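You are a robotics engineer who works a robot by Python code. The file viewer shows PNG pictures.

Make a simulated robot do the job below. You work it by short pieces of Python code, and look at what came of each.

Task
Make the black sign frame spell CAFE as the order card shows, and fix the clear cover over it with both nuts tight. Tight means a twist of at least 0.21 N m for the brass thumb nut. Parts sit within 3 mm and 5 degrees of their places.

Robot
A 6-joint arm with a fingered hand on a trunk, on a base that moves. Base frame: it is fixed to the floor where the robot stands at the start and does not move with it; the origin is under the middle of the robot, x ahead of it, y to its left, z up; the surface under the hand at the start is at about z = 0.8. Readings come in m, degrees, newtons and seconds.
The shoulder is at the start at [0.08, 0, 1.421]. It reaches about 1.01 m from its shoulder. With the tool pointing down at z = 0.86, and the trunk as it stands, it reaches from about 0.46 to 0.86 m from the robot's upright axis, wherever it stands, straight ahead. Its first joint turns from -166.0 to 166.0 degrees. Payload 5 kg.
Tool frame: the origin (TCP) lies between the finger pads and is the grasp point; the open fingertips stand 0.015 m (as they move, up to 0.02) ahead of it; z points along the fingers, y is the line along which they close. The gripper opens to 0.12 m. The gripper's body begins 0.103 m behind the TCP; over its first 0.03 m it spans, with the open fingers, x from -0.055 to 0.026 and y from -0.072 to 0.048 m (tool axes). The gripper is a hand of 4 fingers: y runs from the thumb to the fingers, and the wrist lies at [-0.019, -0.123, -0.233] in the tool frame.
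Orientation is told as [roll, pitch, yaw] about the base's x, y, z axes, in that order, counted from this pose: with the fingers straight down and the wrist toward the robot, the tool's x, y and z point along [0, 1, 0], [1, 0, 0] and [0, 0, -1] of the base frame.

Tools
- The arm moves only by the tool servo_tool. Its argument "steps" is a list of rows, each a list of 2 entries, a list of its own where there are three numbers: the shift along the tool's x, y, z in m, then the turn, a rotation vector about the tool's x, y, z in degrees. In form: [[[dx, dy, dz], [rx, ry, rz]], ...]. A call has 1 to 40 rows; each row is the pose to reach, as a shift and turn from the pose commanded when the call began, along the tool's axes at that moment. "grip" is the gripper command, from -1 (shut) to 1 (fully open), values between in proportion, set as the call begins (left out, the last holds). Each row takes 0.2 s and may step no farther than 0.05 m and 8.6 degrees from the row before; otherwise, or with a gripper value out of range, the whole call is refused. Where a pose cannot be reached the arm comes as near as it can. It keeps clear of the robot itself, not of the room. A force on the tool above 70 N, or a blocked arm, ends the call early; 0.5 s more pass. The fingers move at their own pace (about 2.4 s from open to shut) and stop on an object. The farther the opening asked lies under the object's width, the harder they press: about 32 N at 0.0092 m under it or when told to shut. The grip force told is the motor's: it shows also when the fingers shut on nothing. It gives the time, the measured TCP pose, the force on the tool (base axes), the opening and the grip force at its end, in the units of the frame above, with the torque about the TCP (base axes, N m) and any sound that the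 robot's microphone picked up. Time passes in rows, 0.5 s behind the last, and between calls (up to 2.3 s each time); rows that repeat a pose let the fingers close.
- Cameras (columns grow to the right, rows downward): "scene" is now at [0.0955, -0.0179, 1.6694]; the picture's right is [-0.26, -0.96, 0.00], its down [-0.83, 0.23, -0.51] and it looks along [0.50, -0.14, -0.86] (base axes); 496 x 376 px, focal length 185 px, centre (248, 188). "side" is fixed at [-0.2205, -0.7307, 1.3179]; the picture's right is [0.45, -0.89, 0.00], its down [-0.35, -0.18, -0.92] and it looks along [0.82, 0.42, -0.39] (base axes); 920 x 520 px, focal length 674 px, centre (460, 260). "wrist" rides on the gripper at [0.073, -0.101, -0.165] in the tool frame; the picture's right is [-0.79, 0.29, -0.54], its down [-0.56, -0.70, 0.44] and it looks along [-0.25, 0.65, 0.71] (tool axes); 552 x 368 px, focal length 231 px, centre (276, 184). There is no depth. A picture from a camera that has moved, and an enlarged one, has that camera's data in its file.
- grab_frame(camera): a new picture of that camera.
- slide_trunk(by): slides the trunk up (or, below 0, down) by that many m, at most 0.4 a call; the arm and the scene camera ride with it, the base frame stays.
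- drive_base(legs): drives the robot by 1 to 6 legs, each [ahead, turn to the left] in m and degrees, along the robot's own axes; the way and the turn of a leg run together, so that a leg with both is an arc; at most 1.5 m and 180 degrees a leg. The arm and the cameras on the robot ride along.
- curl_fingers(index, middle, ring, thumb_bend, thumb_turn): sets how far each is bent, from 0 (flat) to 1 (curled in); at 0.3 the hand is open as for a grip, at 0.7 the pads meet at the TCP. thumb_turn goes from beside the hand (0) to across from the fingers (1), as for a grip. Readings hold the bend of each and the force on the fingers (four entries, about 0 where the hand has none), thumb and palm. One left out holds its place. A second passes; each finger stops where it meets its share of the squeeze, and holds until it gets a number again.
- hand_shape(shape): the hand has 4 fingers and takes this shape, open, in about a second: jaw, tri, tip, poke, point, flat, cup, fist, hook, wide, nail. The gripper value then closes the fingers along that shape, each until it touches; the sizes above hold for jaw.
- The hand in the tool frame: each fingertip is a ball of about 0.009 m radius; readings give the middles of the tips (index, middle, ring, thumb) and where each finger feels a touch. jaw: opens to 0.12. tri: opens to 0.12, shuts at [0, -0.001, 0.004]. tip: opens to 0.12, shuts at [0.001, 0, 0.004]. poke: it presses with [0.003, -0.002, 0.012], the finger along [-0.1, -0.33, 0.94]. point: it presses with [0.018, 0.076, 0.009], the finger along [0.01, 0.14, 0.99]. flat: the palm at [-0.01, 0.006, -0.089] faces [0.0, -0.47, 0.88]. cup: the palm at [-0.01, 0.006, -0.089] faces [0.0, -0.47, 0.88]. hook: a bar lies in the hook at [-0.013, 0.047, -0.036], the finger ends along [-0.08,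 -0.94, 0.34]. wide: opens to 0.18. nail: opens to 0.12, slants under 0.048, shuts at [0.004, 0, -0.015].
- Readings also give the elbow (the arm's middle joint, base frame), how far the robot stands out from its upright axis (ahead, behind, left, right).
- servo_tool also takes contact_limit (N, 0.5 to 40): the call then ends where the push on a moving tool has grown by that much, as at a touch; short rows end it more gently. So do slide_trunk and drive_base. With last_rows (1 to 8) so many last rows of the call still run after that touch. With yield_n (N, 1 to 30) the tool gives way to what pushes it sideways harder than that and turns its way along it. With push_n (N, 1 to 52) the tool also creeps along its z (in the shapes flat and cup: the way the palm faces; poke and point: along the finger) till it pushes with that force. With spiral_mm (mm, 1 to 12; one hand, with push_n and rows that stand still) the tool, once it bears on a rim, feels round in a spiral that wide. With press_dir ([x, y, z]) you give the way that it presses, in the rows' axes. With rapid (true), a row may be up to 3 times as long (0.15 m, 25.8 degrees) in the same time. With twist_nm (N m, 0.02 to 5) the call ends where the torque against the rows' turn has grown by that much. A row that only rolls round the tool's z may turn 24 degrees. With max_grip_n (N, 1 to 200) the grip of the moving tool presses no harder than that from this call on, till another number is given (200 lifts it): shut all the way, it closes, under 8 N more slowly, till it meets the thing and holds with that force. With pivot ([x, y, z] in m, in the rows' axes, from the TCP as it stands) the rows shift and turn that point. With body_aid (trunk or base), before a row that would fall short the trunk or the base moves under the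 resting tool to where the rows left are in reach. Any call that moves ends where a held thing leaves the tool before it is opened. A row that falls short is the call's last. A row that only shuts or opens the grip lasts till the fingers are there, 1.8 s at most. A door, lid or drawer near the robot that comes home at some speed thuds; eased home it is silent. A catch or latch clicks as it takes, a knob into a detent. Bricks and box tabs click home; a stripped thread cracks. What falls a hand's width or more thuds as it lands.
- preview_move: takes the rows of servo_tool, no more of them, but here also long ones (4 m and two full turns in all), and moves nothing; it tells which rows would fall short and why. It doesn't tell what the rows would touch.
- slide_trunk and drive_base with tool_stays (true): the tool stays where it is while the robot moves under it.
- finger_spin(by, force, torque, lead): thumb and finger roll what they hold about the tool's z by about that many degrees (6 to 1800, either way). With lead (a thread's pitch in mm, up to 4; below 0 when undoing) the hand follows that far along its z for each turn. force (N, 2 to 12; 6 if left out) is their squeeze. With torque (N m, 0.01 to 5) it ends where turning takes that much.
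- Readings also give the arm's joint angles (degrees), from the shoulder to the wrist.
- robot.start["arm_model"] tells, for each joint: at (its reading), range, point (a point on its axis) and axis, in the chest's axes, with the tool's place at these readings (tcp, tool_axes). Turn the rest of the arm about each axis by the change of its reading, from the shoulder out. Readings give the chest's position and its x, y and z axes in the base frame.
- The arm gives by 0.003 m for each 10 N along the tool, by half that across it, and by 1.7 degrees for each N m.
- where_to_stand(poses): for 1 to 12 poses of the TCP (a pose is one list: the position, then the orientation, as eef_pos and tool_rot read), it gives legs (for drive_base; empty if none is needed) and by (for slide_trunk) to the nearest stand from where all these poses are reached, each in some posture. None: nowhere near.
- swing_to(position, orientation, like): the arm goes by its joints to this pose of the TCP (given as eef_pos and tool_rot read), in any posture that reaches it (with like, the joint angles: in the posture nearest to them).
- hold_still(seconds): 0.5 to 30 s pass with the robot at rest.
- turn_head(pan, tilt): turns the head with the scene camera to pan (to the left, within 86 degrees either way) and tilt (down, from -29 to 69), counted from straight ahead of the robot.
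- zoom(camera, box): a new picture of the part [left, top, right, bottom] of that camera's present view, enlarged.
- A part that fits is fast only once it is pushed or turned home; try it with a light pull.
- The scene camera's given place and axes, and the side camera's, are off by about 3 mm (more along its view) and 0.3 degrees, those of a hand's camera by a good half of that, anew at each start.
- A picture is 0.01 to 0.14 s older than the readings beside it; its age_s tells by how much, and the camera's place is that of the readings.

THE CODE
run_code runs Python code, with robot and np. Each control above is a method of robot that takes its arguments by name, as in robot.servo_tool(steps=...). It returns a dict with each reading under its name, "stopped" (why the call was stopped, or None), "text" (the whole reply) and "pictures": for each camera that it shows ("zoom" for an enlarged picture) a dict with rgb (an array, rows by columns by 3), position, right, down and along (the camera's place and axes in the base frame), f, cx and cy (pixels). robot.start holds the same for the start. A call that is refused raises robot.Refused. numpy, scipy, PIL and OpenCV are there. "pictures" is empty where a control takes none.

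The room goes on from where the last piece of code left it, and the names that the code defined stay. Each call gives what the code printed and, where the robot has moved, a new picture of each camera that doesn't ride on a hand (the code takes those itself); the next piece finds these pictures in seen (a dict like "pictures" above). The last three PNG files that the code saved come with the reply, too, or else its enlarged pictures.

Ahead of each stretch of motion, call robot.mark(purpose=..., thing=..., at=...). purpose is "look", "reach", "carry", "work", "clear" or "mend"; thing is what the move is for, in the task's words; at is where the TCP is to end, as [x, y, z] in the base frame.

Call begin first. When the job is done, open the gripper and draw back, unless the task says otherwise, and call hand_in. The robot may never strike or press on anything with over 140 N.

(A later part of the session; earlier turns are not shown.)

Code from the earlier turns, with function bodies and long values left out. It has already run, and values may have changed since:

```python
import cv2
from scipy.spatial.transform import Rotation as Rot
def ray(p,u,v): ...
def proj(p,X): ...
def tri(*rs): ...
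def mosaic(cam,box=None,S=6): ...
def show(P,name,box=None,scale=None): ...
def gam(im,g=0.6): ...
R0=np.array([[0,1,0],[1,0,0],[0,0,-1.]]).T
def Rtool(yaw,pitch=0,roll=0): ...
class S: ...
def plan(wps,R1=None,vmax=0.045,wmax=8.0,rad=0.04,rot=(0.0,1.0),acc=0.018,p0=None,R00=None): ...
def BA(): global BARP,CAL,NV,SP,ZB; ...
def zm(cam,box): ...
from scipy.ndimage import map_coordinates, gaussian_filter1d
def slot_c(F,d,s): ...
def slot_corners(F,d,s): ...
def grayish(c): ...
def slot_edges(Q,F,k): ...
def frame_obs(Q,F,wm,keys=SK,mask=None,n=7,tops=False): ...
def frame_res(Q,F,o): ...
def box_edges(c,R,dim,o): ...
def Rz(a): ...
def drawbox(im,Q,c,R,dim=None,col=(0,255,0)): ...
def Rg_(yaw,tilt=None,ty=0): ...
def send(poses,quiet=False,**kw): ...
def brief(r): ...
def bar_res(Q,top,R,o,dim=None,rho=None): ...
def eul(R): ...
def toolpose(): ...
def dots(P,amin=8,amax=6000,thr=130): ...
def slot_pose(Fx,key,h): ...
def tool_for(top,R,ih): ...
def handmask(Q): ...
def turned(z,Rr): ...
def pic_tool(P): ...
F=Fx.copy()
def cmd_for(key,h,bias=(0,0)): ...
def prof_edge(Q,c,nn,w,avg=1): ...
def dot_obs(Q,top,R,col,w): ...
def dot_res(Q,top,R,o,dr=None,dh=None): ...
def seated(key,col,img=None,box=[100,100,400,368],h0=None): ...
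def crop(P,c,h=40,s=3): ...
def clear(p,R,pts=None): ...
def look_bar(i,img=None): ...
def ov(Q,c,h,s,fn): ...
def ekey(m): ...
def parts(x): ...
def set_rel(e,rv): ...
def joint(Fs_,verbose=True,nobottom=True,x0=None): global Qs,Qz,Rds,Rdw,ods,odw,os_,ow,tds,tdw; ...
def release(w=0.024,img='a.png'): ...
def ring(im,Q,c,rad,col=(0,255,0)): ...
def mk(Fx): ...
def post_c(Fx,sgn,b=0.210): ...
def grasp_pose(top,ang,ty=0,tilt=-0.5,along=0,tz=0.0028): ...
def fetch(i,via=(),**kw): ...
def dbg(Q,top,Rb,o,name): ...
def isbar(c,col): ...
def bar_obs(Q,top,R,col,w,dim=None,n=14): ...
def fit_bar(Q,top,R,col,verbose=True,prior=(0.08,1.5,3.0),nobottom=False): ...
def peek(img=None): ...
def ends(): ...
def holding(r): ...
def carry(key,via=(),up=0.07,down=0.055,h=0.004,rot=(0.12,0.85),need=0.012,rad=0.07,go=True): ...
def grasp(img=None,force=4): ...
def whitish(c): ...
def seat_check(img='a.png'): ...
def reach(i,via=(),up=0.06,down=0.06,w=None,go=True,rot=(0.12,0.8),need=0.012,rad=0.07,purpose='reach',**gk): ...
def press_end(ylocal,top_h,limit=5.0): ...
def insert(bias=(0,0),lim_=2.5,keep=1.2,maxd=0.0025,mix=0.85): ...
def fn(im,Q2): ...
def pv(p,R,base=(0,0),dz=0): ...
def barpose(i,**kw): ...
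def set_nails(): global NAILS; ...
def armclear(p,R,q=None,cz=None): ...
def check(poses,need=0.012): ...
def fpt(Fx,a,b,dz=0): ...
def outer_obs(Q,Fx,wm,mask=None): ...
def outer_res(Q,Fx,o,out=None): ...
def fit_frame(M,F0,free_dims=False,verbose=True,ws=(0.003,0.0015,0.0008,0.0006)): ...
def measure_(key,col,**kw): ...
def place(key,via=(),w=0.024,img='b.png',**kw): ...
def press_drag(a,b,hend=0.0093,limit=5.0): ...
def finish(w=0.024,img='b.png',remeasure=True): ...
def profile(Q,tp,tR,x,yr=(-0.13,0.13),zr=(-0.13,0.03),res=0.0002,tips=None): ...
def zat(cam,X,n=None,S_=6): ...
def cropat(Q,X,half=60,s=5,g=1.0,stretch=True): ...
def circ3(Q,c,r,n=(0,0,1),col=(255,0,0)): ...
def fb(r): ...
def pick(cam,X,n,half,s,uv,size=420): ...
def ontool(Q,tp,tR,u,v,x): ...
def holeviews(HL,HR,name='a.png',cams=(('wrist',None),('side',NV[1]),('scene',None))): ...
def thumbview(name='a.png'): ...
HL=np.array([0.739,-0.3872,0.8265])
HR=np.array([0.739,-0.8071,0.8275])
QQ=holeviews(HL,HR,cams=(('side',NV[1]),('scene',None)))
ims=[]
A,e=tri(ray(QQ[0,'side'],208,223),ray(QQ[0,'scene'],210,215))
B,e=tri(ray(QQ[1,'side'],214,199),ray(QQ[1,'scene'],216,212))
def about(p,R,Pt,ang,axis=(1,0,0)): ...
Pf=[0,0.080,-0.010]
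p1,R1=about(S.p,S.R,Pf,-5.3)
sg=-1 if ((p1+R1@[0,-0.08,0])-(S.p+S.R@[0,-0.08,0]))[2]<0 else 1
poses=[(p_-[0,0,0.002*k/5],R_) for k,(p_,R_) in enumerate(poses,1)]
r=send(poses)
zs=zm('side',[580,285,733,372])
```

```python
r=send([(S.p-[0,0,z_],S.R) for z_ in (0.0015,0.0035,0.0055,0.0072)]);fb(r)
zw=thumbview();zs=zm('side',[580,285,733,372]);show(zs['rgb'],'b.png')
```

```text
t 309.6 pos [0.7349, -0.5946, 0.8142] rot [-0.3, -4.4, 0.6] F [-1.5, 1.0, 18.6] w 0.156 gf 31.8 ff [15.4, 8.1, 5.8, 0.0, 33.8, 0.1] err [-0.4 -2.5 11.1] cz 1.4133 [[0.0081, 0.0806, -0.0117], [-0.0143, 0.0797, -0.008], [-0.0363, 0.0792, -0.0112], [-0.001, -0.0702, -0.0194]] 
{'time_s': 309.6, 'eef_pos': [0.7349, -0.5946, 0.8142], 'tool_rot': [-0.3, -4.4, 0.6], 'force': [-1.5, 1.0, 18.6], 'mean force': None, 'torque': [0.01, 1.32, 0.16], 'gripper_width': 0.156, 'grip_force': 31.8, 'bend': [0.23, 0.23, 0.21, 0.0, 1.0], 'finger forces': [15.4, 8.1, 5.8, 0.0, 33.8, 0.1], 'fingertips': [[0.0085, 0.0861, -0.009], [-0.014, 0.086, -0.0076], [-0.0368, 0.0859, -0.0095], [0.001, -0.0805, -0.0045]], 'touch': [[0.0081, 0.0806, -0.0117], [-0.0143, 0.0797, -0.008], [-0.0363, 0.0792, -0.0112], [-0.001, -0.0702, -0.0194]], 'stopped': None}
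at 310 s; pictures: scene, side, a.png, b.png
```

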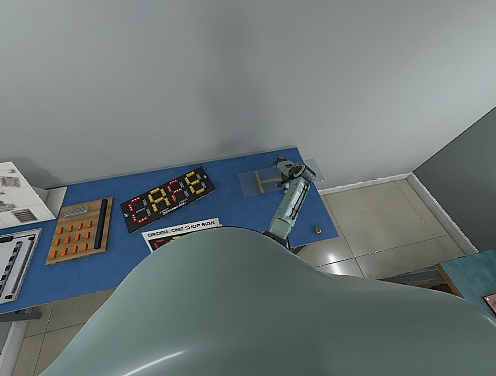

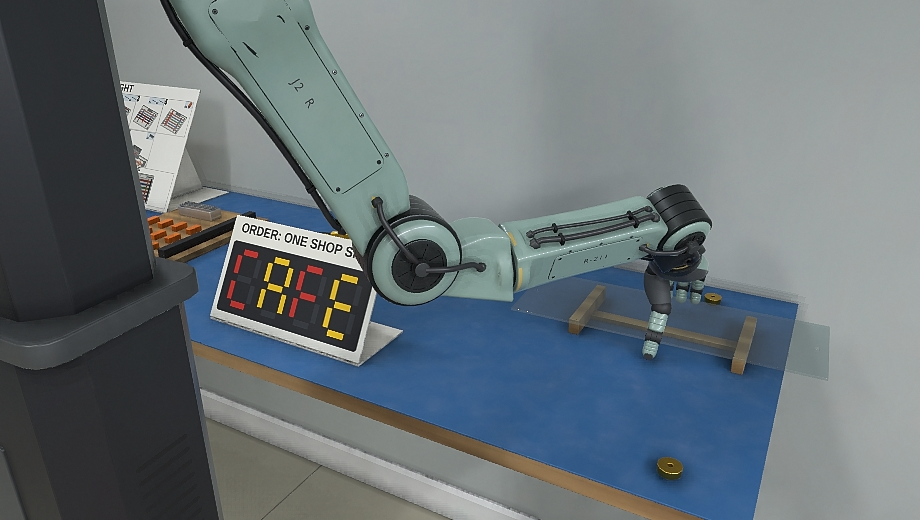

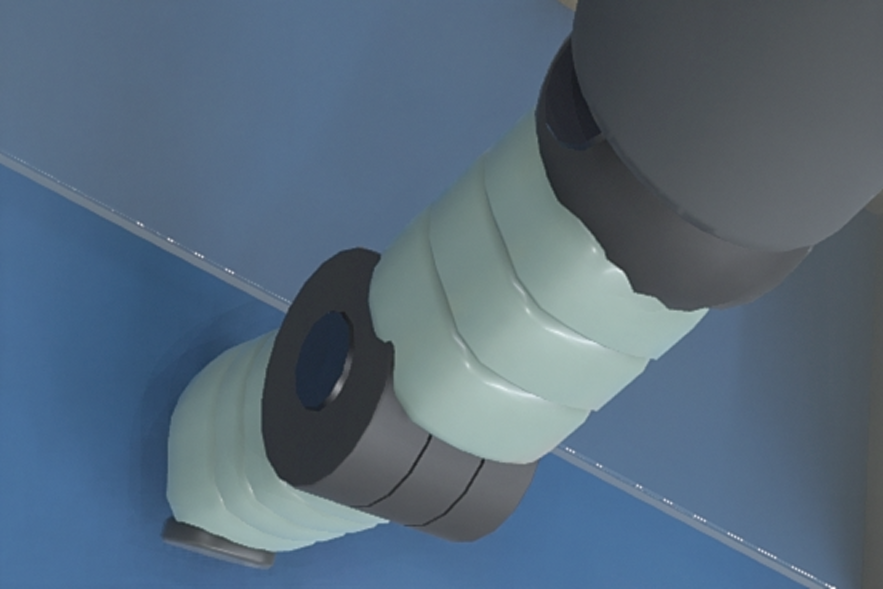

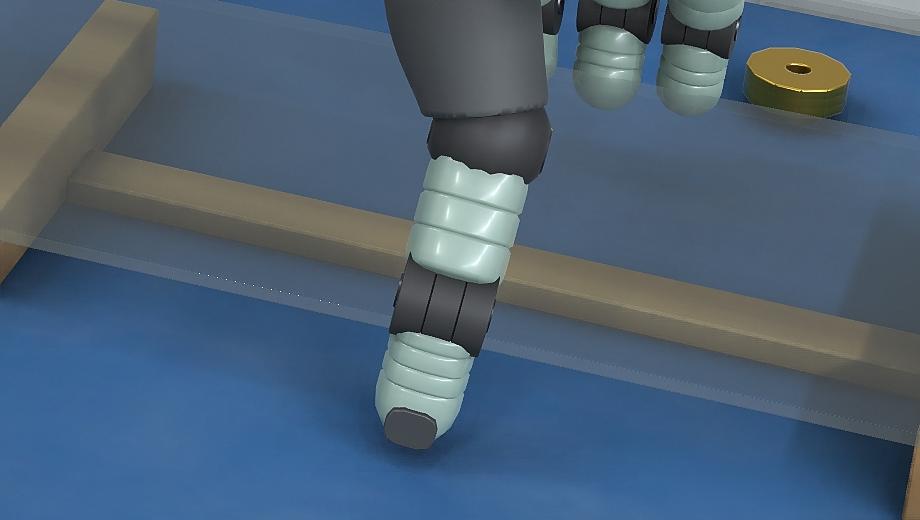

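```python
r=send([(S.p-[0,0,z_],S.R) for z_ in (0.002,0.0038)]);fb(r)
zs=zm('side',[580,285,733,372]);show(zs['rgb'],'c.png')
pa=np.array(r['eef_pos']);print(S.p,eul(S.R@R0.T))
p1=np.array([0.7345,-0.5925,pa[2]+0.0075]);R1=Rtool(0.3,-3.9)
poses=plan([p1],R1,vmax=0.004,wmax=1.0,acc=0.003,rot=(0,0.62));assert check(poses)
robot.mark(purpose='carry',thing='clear cover',at=[0.77,0.01,0.84])
r=send(poses+[poses[-1]]*2);fb(r)
zw=thumbview();zs=zm('side',[580,285,733,372]);show(zs['rgb'],'b.png')
```

```text
t 310.3 pos [0.7353, -0.5945, 0.8122] rot [-0.3, -4.3, 0.8] F [-2.1, 2.2, 22.3] w 0.156 gf 32.0 ff [16.2, 8.5, 6.0, 0.0, 37.7, 0.0] err [ 0.  -2.4 12.9] cz 1.4145 [[0.0084, 0.0798, -0.0118], [-0.0138, 0.0805, -0.0082], [-0.0352, 0.0798, -0.0109], [-0.0007, -0.0692, -0.0218]] 
{'time_s': 310.3, 'eef_pos': [0.7353, -0.5945, 0.8122], 'tool_rot': [-0.3, -4.3, 0.8], 'force': [-2.1, 2.2, 22.3], 'mean force': None, 'torque': [0.0, 1.54, 0.2], 'gripper_width': 0.156, 'grip_force': 32.0, 'bend': [0.23, 0.23, 0.21, 0.0, 1.0], 'finger forces': [16.2, 8.5, 6.0, 0.0, 37.7, 0.0], 'fingertips': [[0.0085, 0.0861, -0.009], [-0.014, 0.086, -0.0076], [-0.0352, 0.0858, -0.0099], [0.001, -0.0805, -0.0045]], 'touch': [[0.0084, 0.0798, -0.0118], [-0.0138, 0.0805, -0.0082], [-0.0352, 0.0798, -0.0109], [-0.0007, -0.0692, -0.0218]], 'stopped': None}
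[ 0.7353 -0.5921  0.7993] [ 0.   -6.6   0.28]
rows 7 ik 0.0000 forearm-card 0.227 hand-card 0.273 cam j6min -66 j4min 72 dq 2 every row is in reach
t 312.2 pos [0.735, -0.5938, 0.8181] rot [0.3, -3.6, 0.5] F [-0.24, -0.2, -2.7] w 0.157 gf 31.9 ff [16.7, 9.2, 5.8, 0.1, 30.5, 0.0] err [ 0.5 -1.3 -1.6] cz 1.414 [[0.0085, 0.0813, -0.0115], [-0.0142, 0.0801, -0.0083], [-0.0357, 0.0798, -0.0124], [-0.0004, -0.0687, -0.0169]] 
{'time_s': 312.2, 'eef_pos': [0.735, -0.5938, 0.8181], 'tool_rot': [0.3, -3.6, 0.5], 'force': [-0.2, 0.4, -2.4], 'mean force': [-0.24, -0.2, -2.7], 'torque': [0.0, 0.02, 0.01], 'gripper_width': 0.157, 'grip_force': 31.9, 'bend': [0.22, 0.22, 0.21, 0.0, 1.0], 'finger forces': [16.7, 9.2, 5.8, 0.1, 30.5, 0.0], 'fingertips': [[0.0085, 0.0873, -0.0091], [-0.0145, 0.0877, -0.0085], [-0.0357, 0.0861, -0.011], [0.0014, -0.0805, -0.004]], 'touch': [[0.0085, 0.0813, -0.0115], [-0.0142, 0.0801, -0.0083], [-0.0357, 0.0798, -0.0124], [-0.0004, -0.0687, -0.0169]], 'stopped': None}
at 312 s; pictures: scene, side, c.png, a.png, b.png
```

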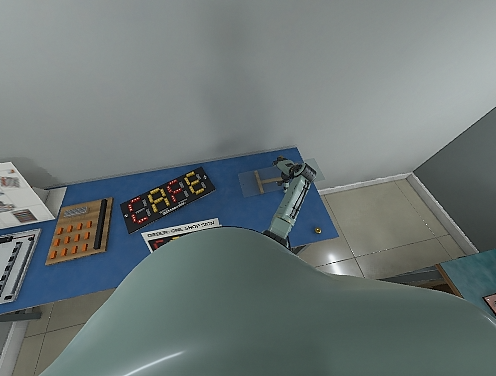

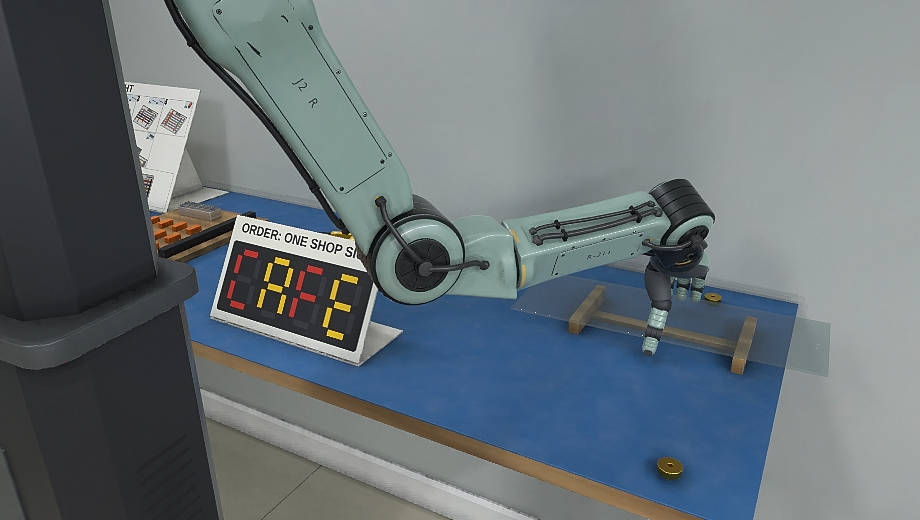

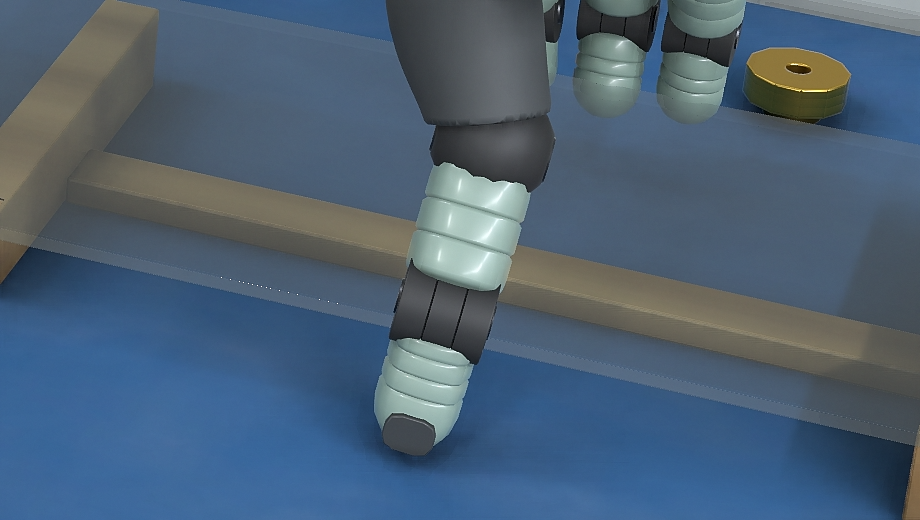

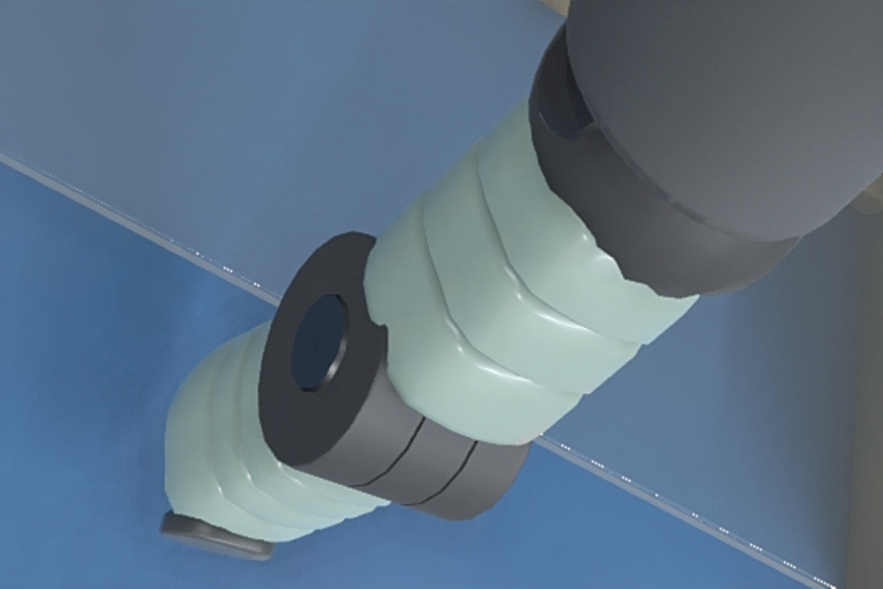

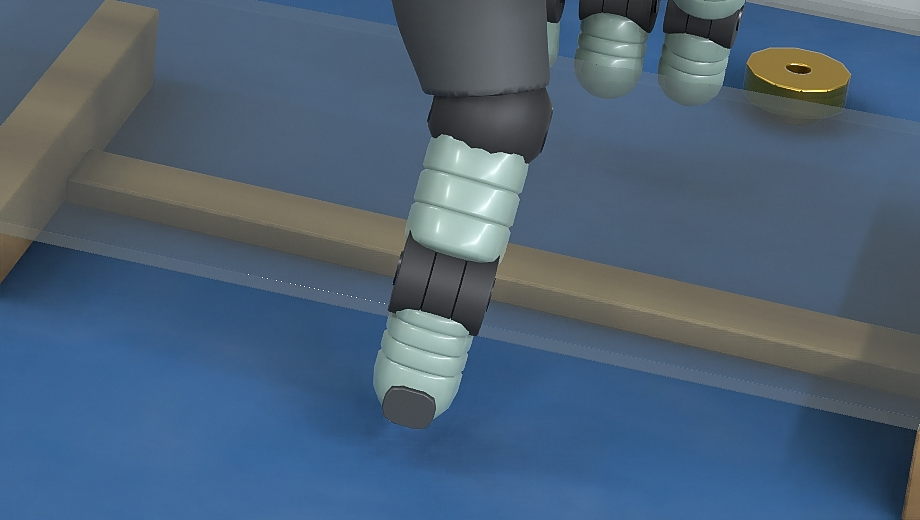

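```python
HL=np.array([0.740,-0.388,0.828]);HR=np.array([0.739,-0.808,0.833])
QQ=holeviews(HL,HR,cams=(('side',NV[1]),('scene',None)))
ims=[];QE=[]
SE=([0.6742,-0.4725,0.8232],[0.8148,-0.476,0.8232],[0.6667,-0.7116,0.8232],[0.8087,-0.716,0.8232])
for X in SE:
    Q=cropat(zat('side',X,NV[1]),X,half=70,s=3,stretch=True);ims.append(Q['rgb']);QE.append(Q)
show(np.vstack([np.hstack(ims[:2]),np.hstack(ims[2:])]),'b.png')
Mw=mosaic('wrist',S=2);show(gam(Mw['rgb'],0.8),'c.png')
```

```text
at 312 s; pictures: a.png, b.png, c.png
```

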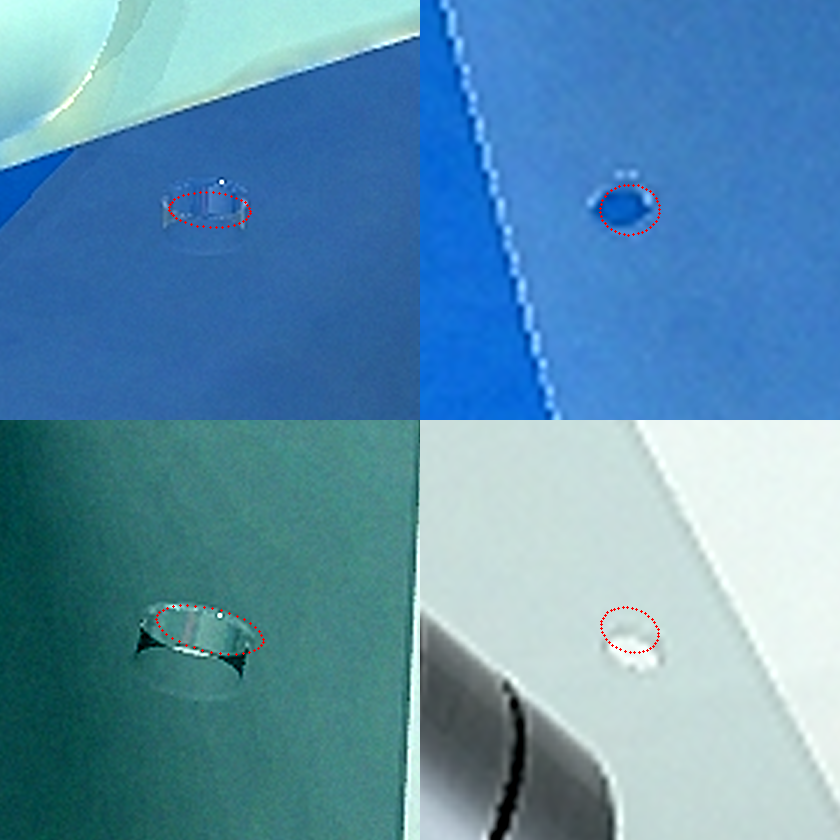

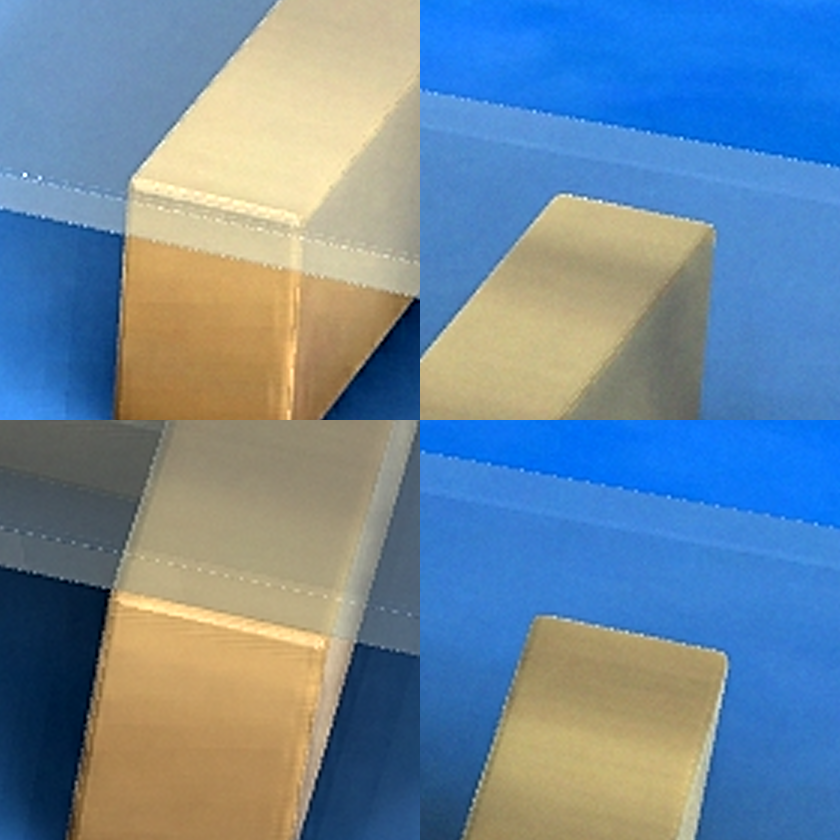

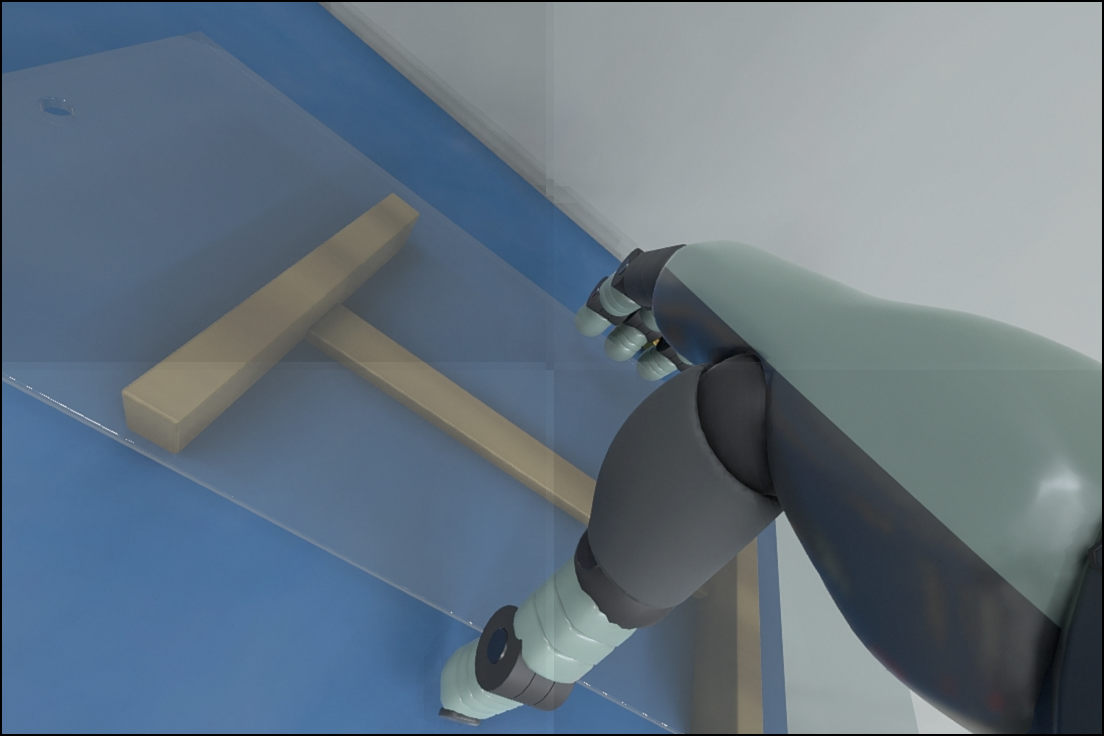

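```python
def edge_in_hand():
    """rows of the near edge beside the thumb, and of the left hole, in the hand camera"""
    z1=zm('wrist',[150,250,242,312]);g=np.asarray(z1['rgb']).astype(float);out=[]
    for u in (60,200,340):
        pr=gaussian_filter1d(g[:,u-3:u+4,0].mean(1),1.2,order=1);out.append(int(np.argmin(pr[5:-5]))+5)
    return out,z1
e0,z0_=edge_in_hand()
r=send([(S.p+[0,0,z_],S.R) for z_ in (0.0012,0.0035,0.0058,0.007)]);fb(r)
e1,z1_=edge_in_hand();print(e0,e1)
show(np.vstack([z0_['rgb'],z1_['rgb']]),'c.png')
zw=thumbview();zs=zm('side',[580,285,733,372]);show(zs['rgb'],'b.png')
```

```text
t 313.2 pos [0.7343, -0.5926, 0.8255] rot [0.3, -3.6, 0.4] F [0.0, 0.5, -3.2] w 0.1569 gf 32.1 ff [16.2, 9.2, 5.6, 0.0, 29.7, 0.0] err [-0.2 -0.1 -1.2] cz 1.414 [[0.0075, 0.0817, -0.0112], [-0.0136, 0.0794, -0.0083], [-0.0353, 0.08, -0.0121], [-0.0001, -0.0683, -0.0173]] 
{'time_s': 313.2, 'eef_pos': [0.7343, -0.5926, 0.8255], 'tool_rot': [0.3, -3.6, 0.4], 'force': [0.0, 0.5, -3.2], 'mean force': None, 'torque': [0.0, 0.03, -0.01], 'gripper_width': 0.1569, 'grip_force': 32.1, 'bend': [0.22, 0.22, 0.21, 0.0, 1.0], 'finger forces': [16.2, 9.2, 5.6, 0.0, 29.7, 0.0], 'fingertips': [[0.0085, 0.0873, -0.0091], [-0.0145, 0.0877, -0.0085], [-0.0357, 0.0861, -0.011], [0.0021, -0.0793, -0.0041]], 'touch': [[0.0075, 0.0817, -0.0112], [-0.0136, 0.0794, -0.0083], [-0.0353, 0.08, -0.0121], [-0.0001, -0.0683, -0.0173]], 'stopped': None}
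[140, 213, 287] [137, 211, 285]
at 313 s; pictures: scene, side, c.png, a.png, b.png
```

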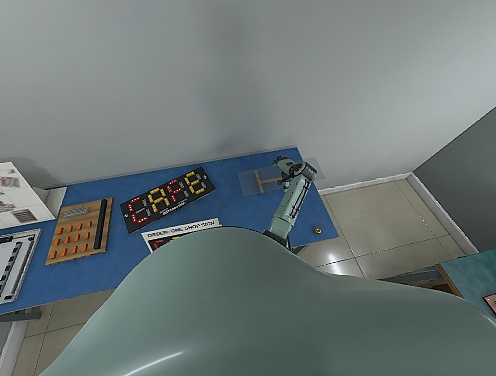

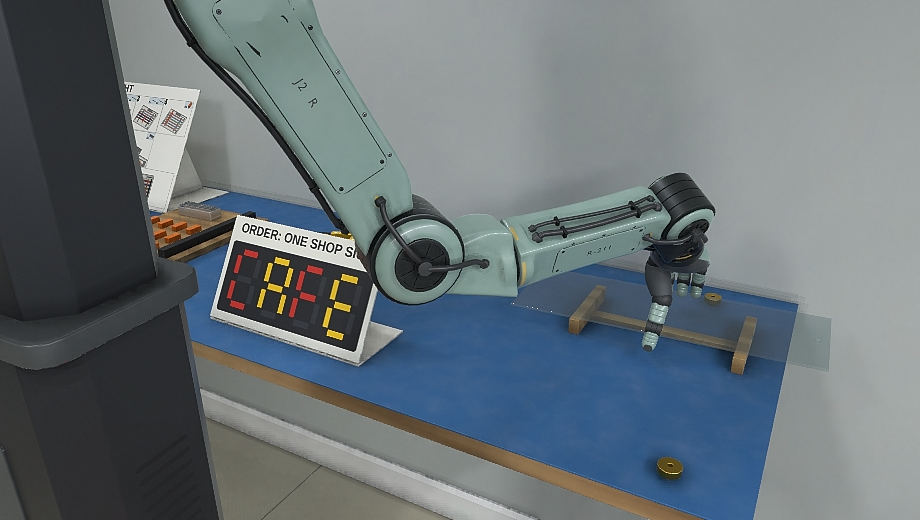

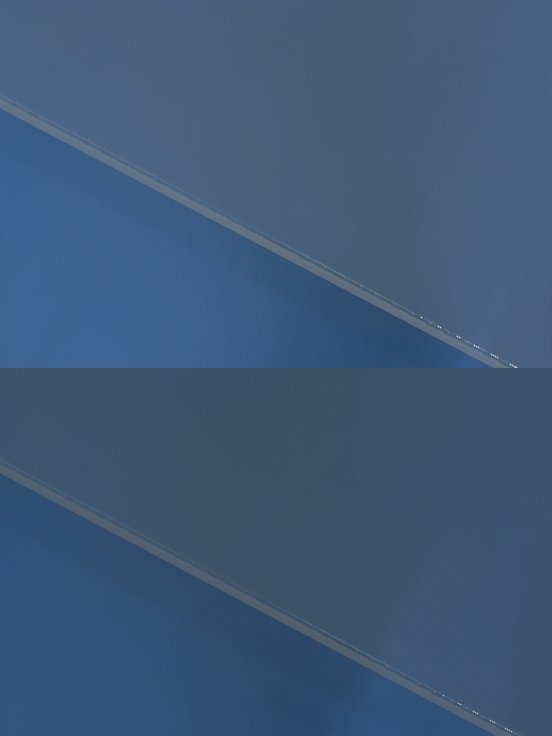

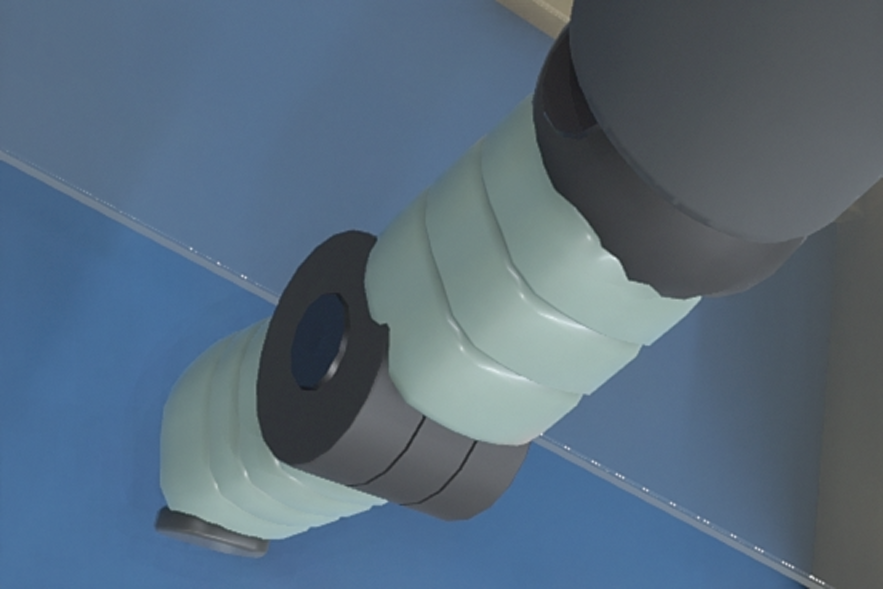

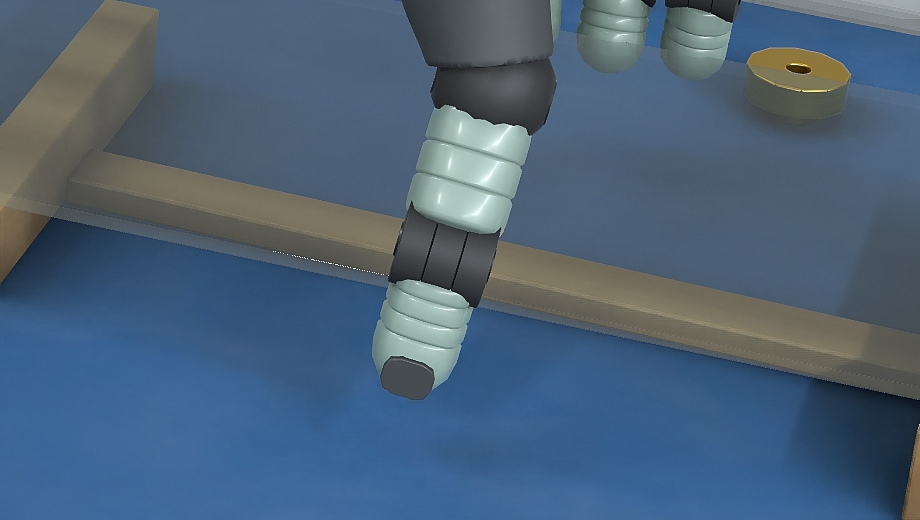

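```python
A,e=tri(ray(QQ[0,'side'],205,217),ray(QQ[0,'scene'],204,208));print(A,e)
B,e=tri(ray(QQ[1,'side'],192,231),ray(QQ[1,'scene'],215,232));print(B,e)
E=[]
for X,Q,uv,sg in zip(SE,QE,((210,254),(210,160),(210,193),(210,107)),(-1,1,-1,1)):
    o,d=ray(Q,*uv);xe=A[0]+(B[0]-A[0])*(X[1]-A[1])/(B[1]-A[1])+sg*0.075;E.append(o+d*(xe-o[0])/d[0])
E=np.array(E);print(E)
ey=(A-B)/np.linalg.norm(A-B);ex=(E[1]+E[3]-E[0]-E[2]);ex-=ey*(ex@ey);ex/=np.linalg.norm(ex);Rp=np.stack([ex,ey,np.cross(ex,ey)],1)
pc=S.p-[0,0,0.007]
S.cv=(S.R.T@((A+B)/2-pc),S.R.T@Rp);print('cover',(A+B)/2,eul(Rp),'in hand',S.cv[0],eul(R0@S.cv[1]))
def cover_cmd(h,tilt=0.0):
    """tool pose that puts the cover's underside h above the post tips"""
    Rw=Rz(F[2])@Rot.from_euler('y',tilt,degrees=True).as_matrix();c=np.r_[F[:2],F[3]+0.0265+h+0.002]
    Rt=Rw@S.cv[1].T;return c-Rt@S.cv[0],Rt
pt,Rt=cover_cmd(0.006);print(pt,eul(Rt@R0.T))
def coverpath(poses):
    out=[]
    for p_,R_ in poses:
        c=p_+R_@S.cv[0];Rw=R_@S.cv[1];K=np.array([c+Rw@[sx*0.075,sy*0.225,-0.002] for sx in (-1,1) for sy in (-1,1)])
        T_=p_+np.array(S.r['fingertips'])@R_.T-[0,0,0.013]
        dp=[np.linalg.norm(T_[:,:2]-post_c(F,s_)[:2],axis=1).min() for s_ in (-1,1)]
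        out.append([*c,K[:,2].min(),K[:,0].min(),K[:,0].max(),T_[:3,2].min(),T_[3,2],min(dp)])
    print(np.round(out,3))
up=pt[2]+0.016
poses=plan([[S.p[0],S.p[1]+0.01,up],pt+[0,0,0.016]-Rz(F[2])@[0,0.01,0],pt],Rt,vmax=0.036,wmax=2.5,acc=0.008,rad=0.06,rot=(0.1,0.9))
print(check(poses));coverpath(poses)
```

```text
[ 0.7411 -0.3873  0.8267] [0.0001995684566036779, 0.00019956845660363978]
[ 0.7355 -0.807   0.8328] [0.0001785163063689963, 0.000178516306368799]
[[ 0.665  -0.4754  0.8241]
 [ 0.8149 -0.4756  0.8283]
 [ 0.6618 -0.7115  0.8274]
 [ 0.8117 -0.7144  0.8315]]
cover [ 0.7383 -0.5972  0.8298] [-0.83 -1.58 -0.75] in hand [-0.0047  0.0044 -0.0098] [-0.9   2.32 -1.05]
[0.774  0.0084 0.8382] [ 0.86 -2.33 18.84]
rows 23 ik 0.0000 forearm-card 0.087 hand-card 0.088 cam j6min -71 j4min 77 dq 4 every row is in reach
True
[[ 0.738 -0.594  0.844  0.837  0.66   0.816  0.835  0.82   0.387]
 [ 0.739 -0.584  0.855  0.848  0.661  0.817  0.846  0.83   0.376]
 [ 0.74  -0.562  0.862  0.854  0.662  0.818  0.853  0.837  0.355]
 [ 0.742 -0.532  0.864  0.857  0.667  0.818  0.856  0.84   0.323]
 [ 0.745 -0.498  0.864  0.857  0.666  0.824  0.855  0.84   0.287]
 [ 0.748 -0.463  0.864  0.858  0.663  0.832  0.855  0.84   0.251]
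 [ 0.75  -0.429  0.864  0.858  0.661  0.84   0.855  0.84   0.214]
 [ 0.753 -0.394  0.864  0.858  0.659  0.847  0.855  0.841  0.178]
 [ 0.756 -0.36   0.864  0.859  0.657  0.855  0.855  0.841  0.142]
 [ 0.758 -0.325  0.864  0.859  0.654  0.862  0.854  0.841  0.105]
 [ 0.761 -0.291  0.864  0.859  0.652  0.87   0.854  0.841  0.069]
 [ 0.763 -0.256  0.864  0.86   0.65   0.877  0.854  0.841  0.033]
 [ 0.766 -0.222  0.864  0.86   0.648  0.884  0.854  0.841  0.004]
 [ 0.769 -0.187  0.864  0.861  0.646  0.891  0.854  0.842  0.012]
 [ 0.771 -0.153  0.864  0.861  0.644  0.899  0.854  0.842  0.036]
 [ 0.774 -0.119  0.864  0.861  0.642  0.906  0.853  0.842  0.071]
 [ 0.776 -0.086  0.864  0.862  0.64   0.912  0.853  0.842  0.105]
 [ 0.778 -0.059  0.864  0.862  0.639  0.918  0.853  0.842  0.134]
 [ 0.78  -0.036  0.863  0.861  0.64   0.92   0.852  0.841  0.158]
 [ 0.781 -0.018  0.861  0.859  0.641  0.921  0.85   0.839  0.176]
 [ 0.781 -0.004  0.857  0.855  0.641  0.921  0.846  0.835  0.189]
 [ 0.78   0.003  0.852  0.85   0.64   0.92   0.841  0.83   0.196]
 [ 0.779  0.005  0.848  0.846  0.639  0.92   0.837  0.826  0.198]]
at 313 s; pictures: scene, side
```

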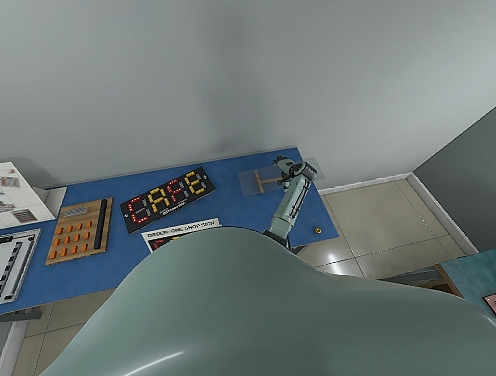

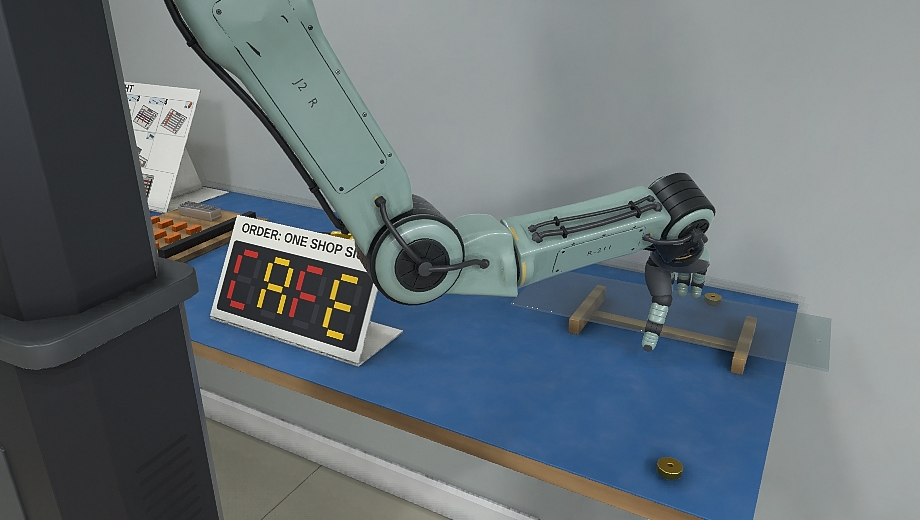

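```python
robot.mark(purpose='carry',thing='clear cover',at=list(map(float,pt-[0,0,0.012])))
r=send(poses);fb(r)
print(edge_in_hand()[0])
HL=post_c(F,1)+[0,0,0.0265+0.004];HR=post_c(F,-1)+[0,0,0.0265+0.004]
def postviews(name='a.png',dz=0.0305):
    QQ={};ims=[]
    for key,X,cam,n,half,s in (('Lw',post_c(F,1),'wrist',None,105,2),('Ls',post_c(F,1),'scene',None,21,10),('Rd',post_c(F,-1),'side',NV[1],42,5),('Rs',post_c(F,-1),'scene',None,21,10),('Rw',post_c(F,-1),'wrist',None,70,3),('Ld',post_c(F,1),'side',NV[1],42,5)):
        X=X+[0,0,dz]
        try: Q=cropat(zat(cam,X,n),X,half=half,s=s);QQ[key]=Q;ims.append(Q['rgb'])
        except Exception as e: ims.append(np.zeros((420,420,3),np.uint8))
    show(np.vstack([np.hstack(ims[:3]),np.hstack(ims[3:])]),name);return QQ
QQ=postviews()
Mw=mosaic('wrist',S=2);show(gam(Mw['rgb'],0.8),'c.png')
```

```text
t 318.2 pos [0.7728, 0.0075, 0.8377] rot [1.1, -2.2, 18.9] F [0.0, -0.4, -3.2] w 0.1567 gf 32.3 ff [15.4, 9.0, 5.6, 0.0, 28.9, 0.0] err [-1.2 -0.9 -0.5] cz 1.4148 [[0.0078, 0.0806, -0.011], [-0.015, 0.0798, -0.0079], [-0.0365, 0.0797, -0.0128], [-0.0013, -0.0698, -0.0162]] 
{'time_s': 318.2, 'eef_pos': [0.7728, 0.0075, 0.8377], 'tool_rot': [1.1, -2.2, 18.9], 'force': [0.0, -0.4, -3.2], 'mean force': None, 'torque': [0.01, 0.02, 0.01], 'gripper_width': 0.1567, 'grip_force': 32.3, 'bend': [0.22, 0.22, 0.21, 0.0, 1.0], 'finger forces': [15.4, 9.0, 5.6, 0.0, 28.9, 0.0], 'fingertips': [[0.0079, 0.0857, -0.0088], [-0.0139, 0.0861, -0.0082], [-0.0364, 0.0856, -0.0105], [0.0017, -0.0803, -0.0034]], 'touch': [[0.0078, 0.0806, -0.011], [-0.015, 0.0798, -0.0079], [-0.0365, 0.0797, -0.0128], [-0.0013, -0.0698, -0.0162]], 'stopped': None}
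[168, 345, 291]
at 318 s; pictures: scene, side, a.png, c.png
```

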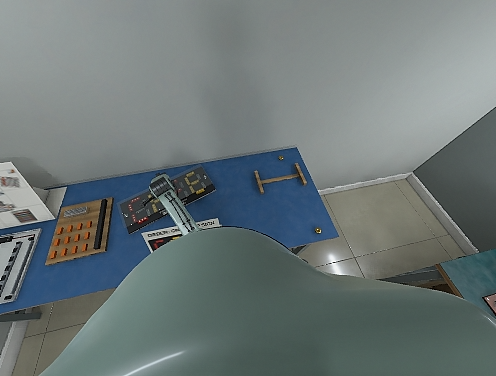

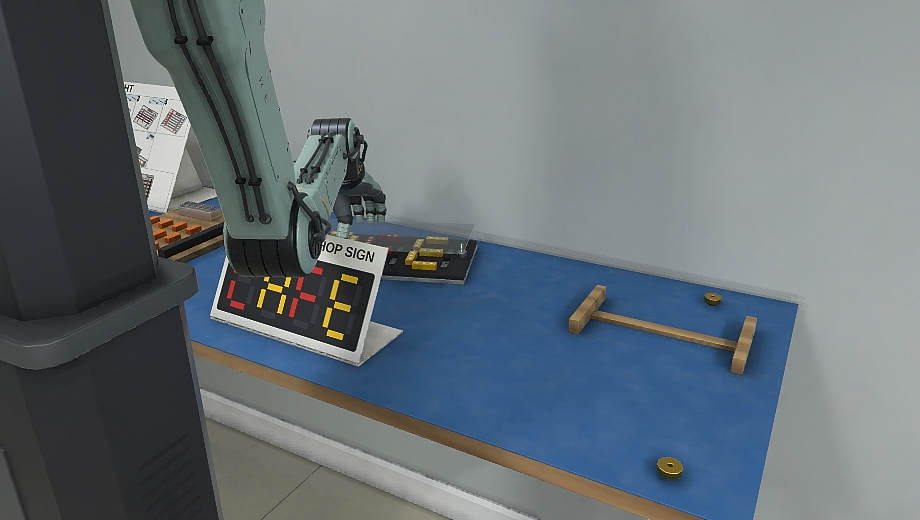

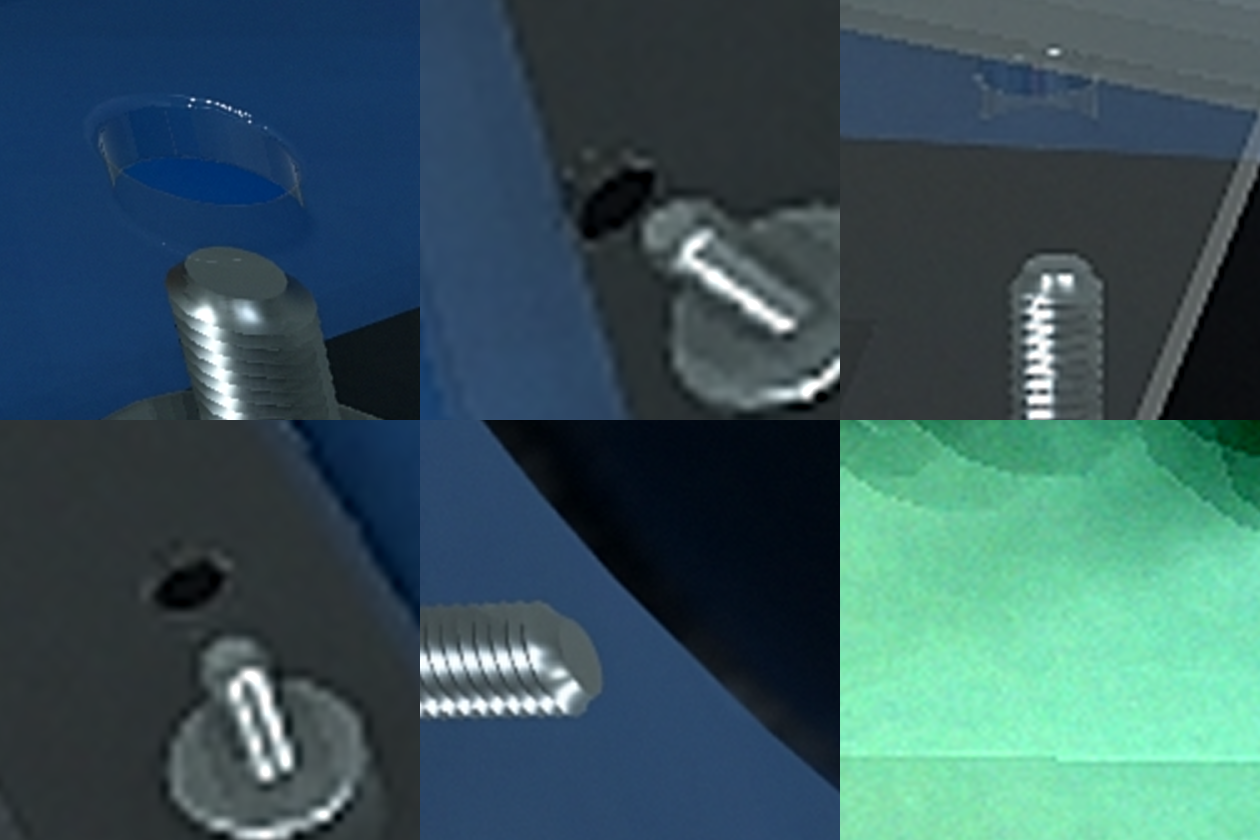

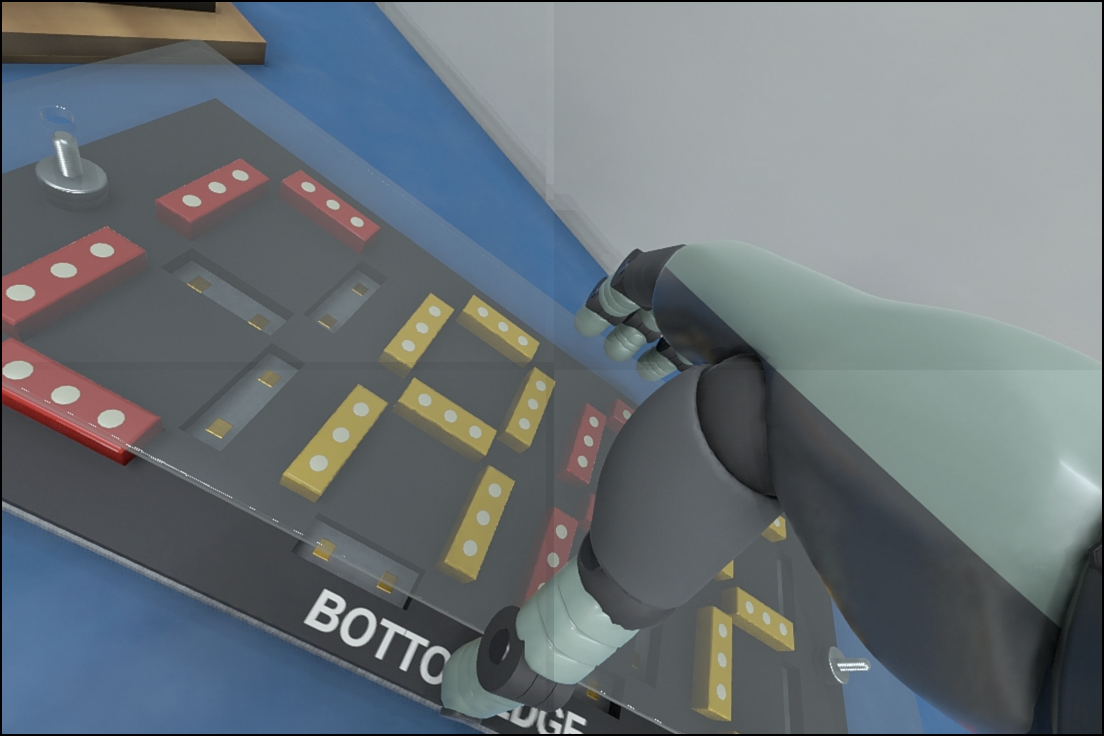

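```python
TIP={'L':post_c(F,1)+[0,0,0.0265],'R':post_c(F,-1)+[0,0,0.0265]}
def fixq(Q,X,uv):
    Q2=dict(Q);u=proj(Q,X);Q2['cx']=Q['cx']+uv[0]-u[0];Q2['cy']=Q['cy']+uv[1]-u[1];Q2['rgb']=Q['rgb'].copy();return Q2
def holes(QQ,obs,name='a.png'):
    Rf=Rz(F[2]);out={};QF={}
    for k,(t,h) in obs.items(): QF[k]=fixq(QQ[k],TIP[k[0]],t)
    for s_ in 'LR':
        ks=[k for k in obs if k[0]==s_];X,e=tri(*[ray(QF[k],*obs[k][1]) for k in ks]);out[s_]=X
        print(s_,'hole-tip (frame axes, mm; z of underside)',np.round(Rf.T@(X-TIP[s_])*1e3-[0,0,2],2),'miss',np.round(np.array(e)*1e3,2))
    ims=[]
    for k,Q in QF.items():
        X=out[k[0]];T_=TIP[k[0]]
        circ3(Q,X+[0,0,0.002],0.00375);circ3(Q,X-[0,0,0.002],0.00375,col=(0,255,0));circ3(Q,T_,0.002,col=(255,255,0));circ3(Q,T_-[0,0,0.0012],0.003,col=(255,0,255));circ3(Q,T_-[0,0,0.0165],0.009,col=(0,255,255))
        ims.append(cv2.resize(Q['rgb'],None,fx=1.4,fy=1.4,interpolation=cv2.INTER_CUBIC))
    while len(ims)<4: ims.append(ims[0]*0)
    show(np.vstack([np.hstack(ims[:2]),np.hstack(ims[2:4])]),name);return out
H=holes(QQ,{'Lw':((236,273),(207,182)),'Ls':((256,230),(197,201)),'Rd':((215,262),(200,97)),'Rs':((229,236),(189,166))})
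```

```text
L hole-tip (frame axes, mm; z of underside) [1.09 1.47 2.73] miss [0.35 0.35]
R hole-tip (frame axes, mm; z of underside) [0.74 1.11 8.92] miss [0.06 0.06]
at 318 s; pictures: a.png
```

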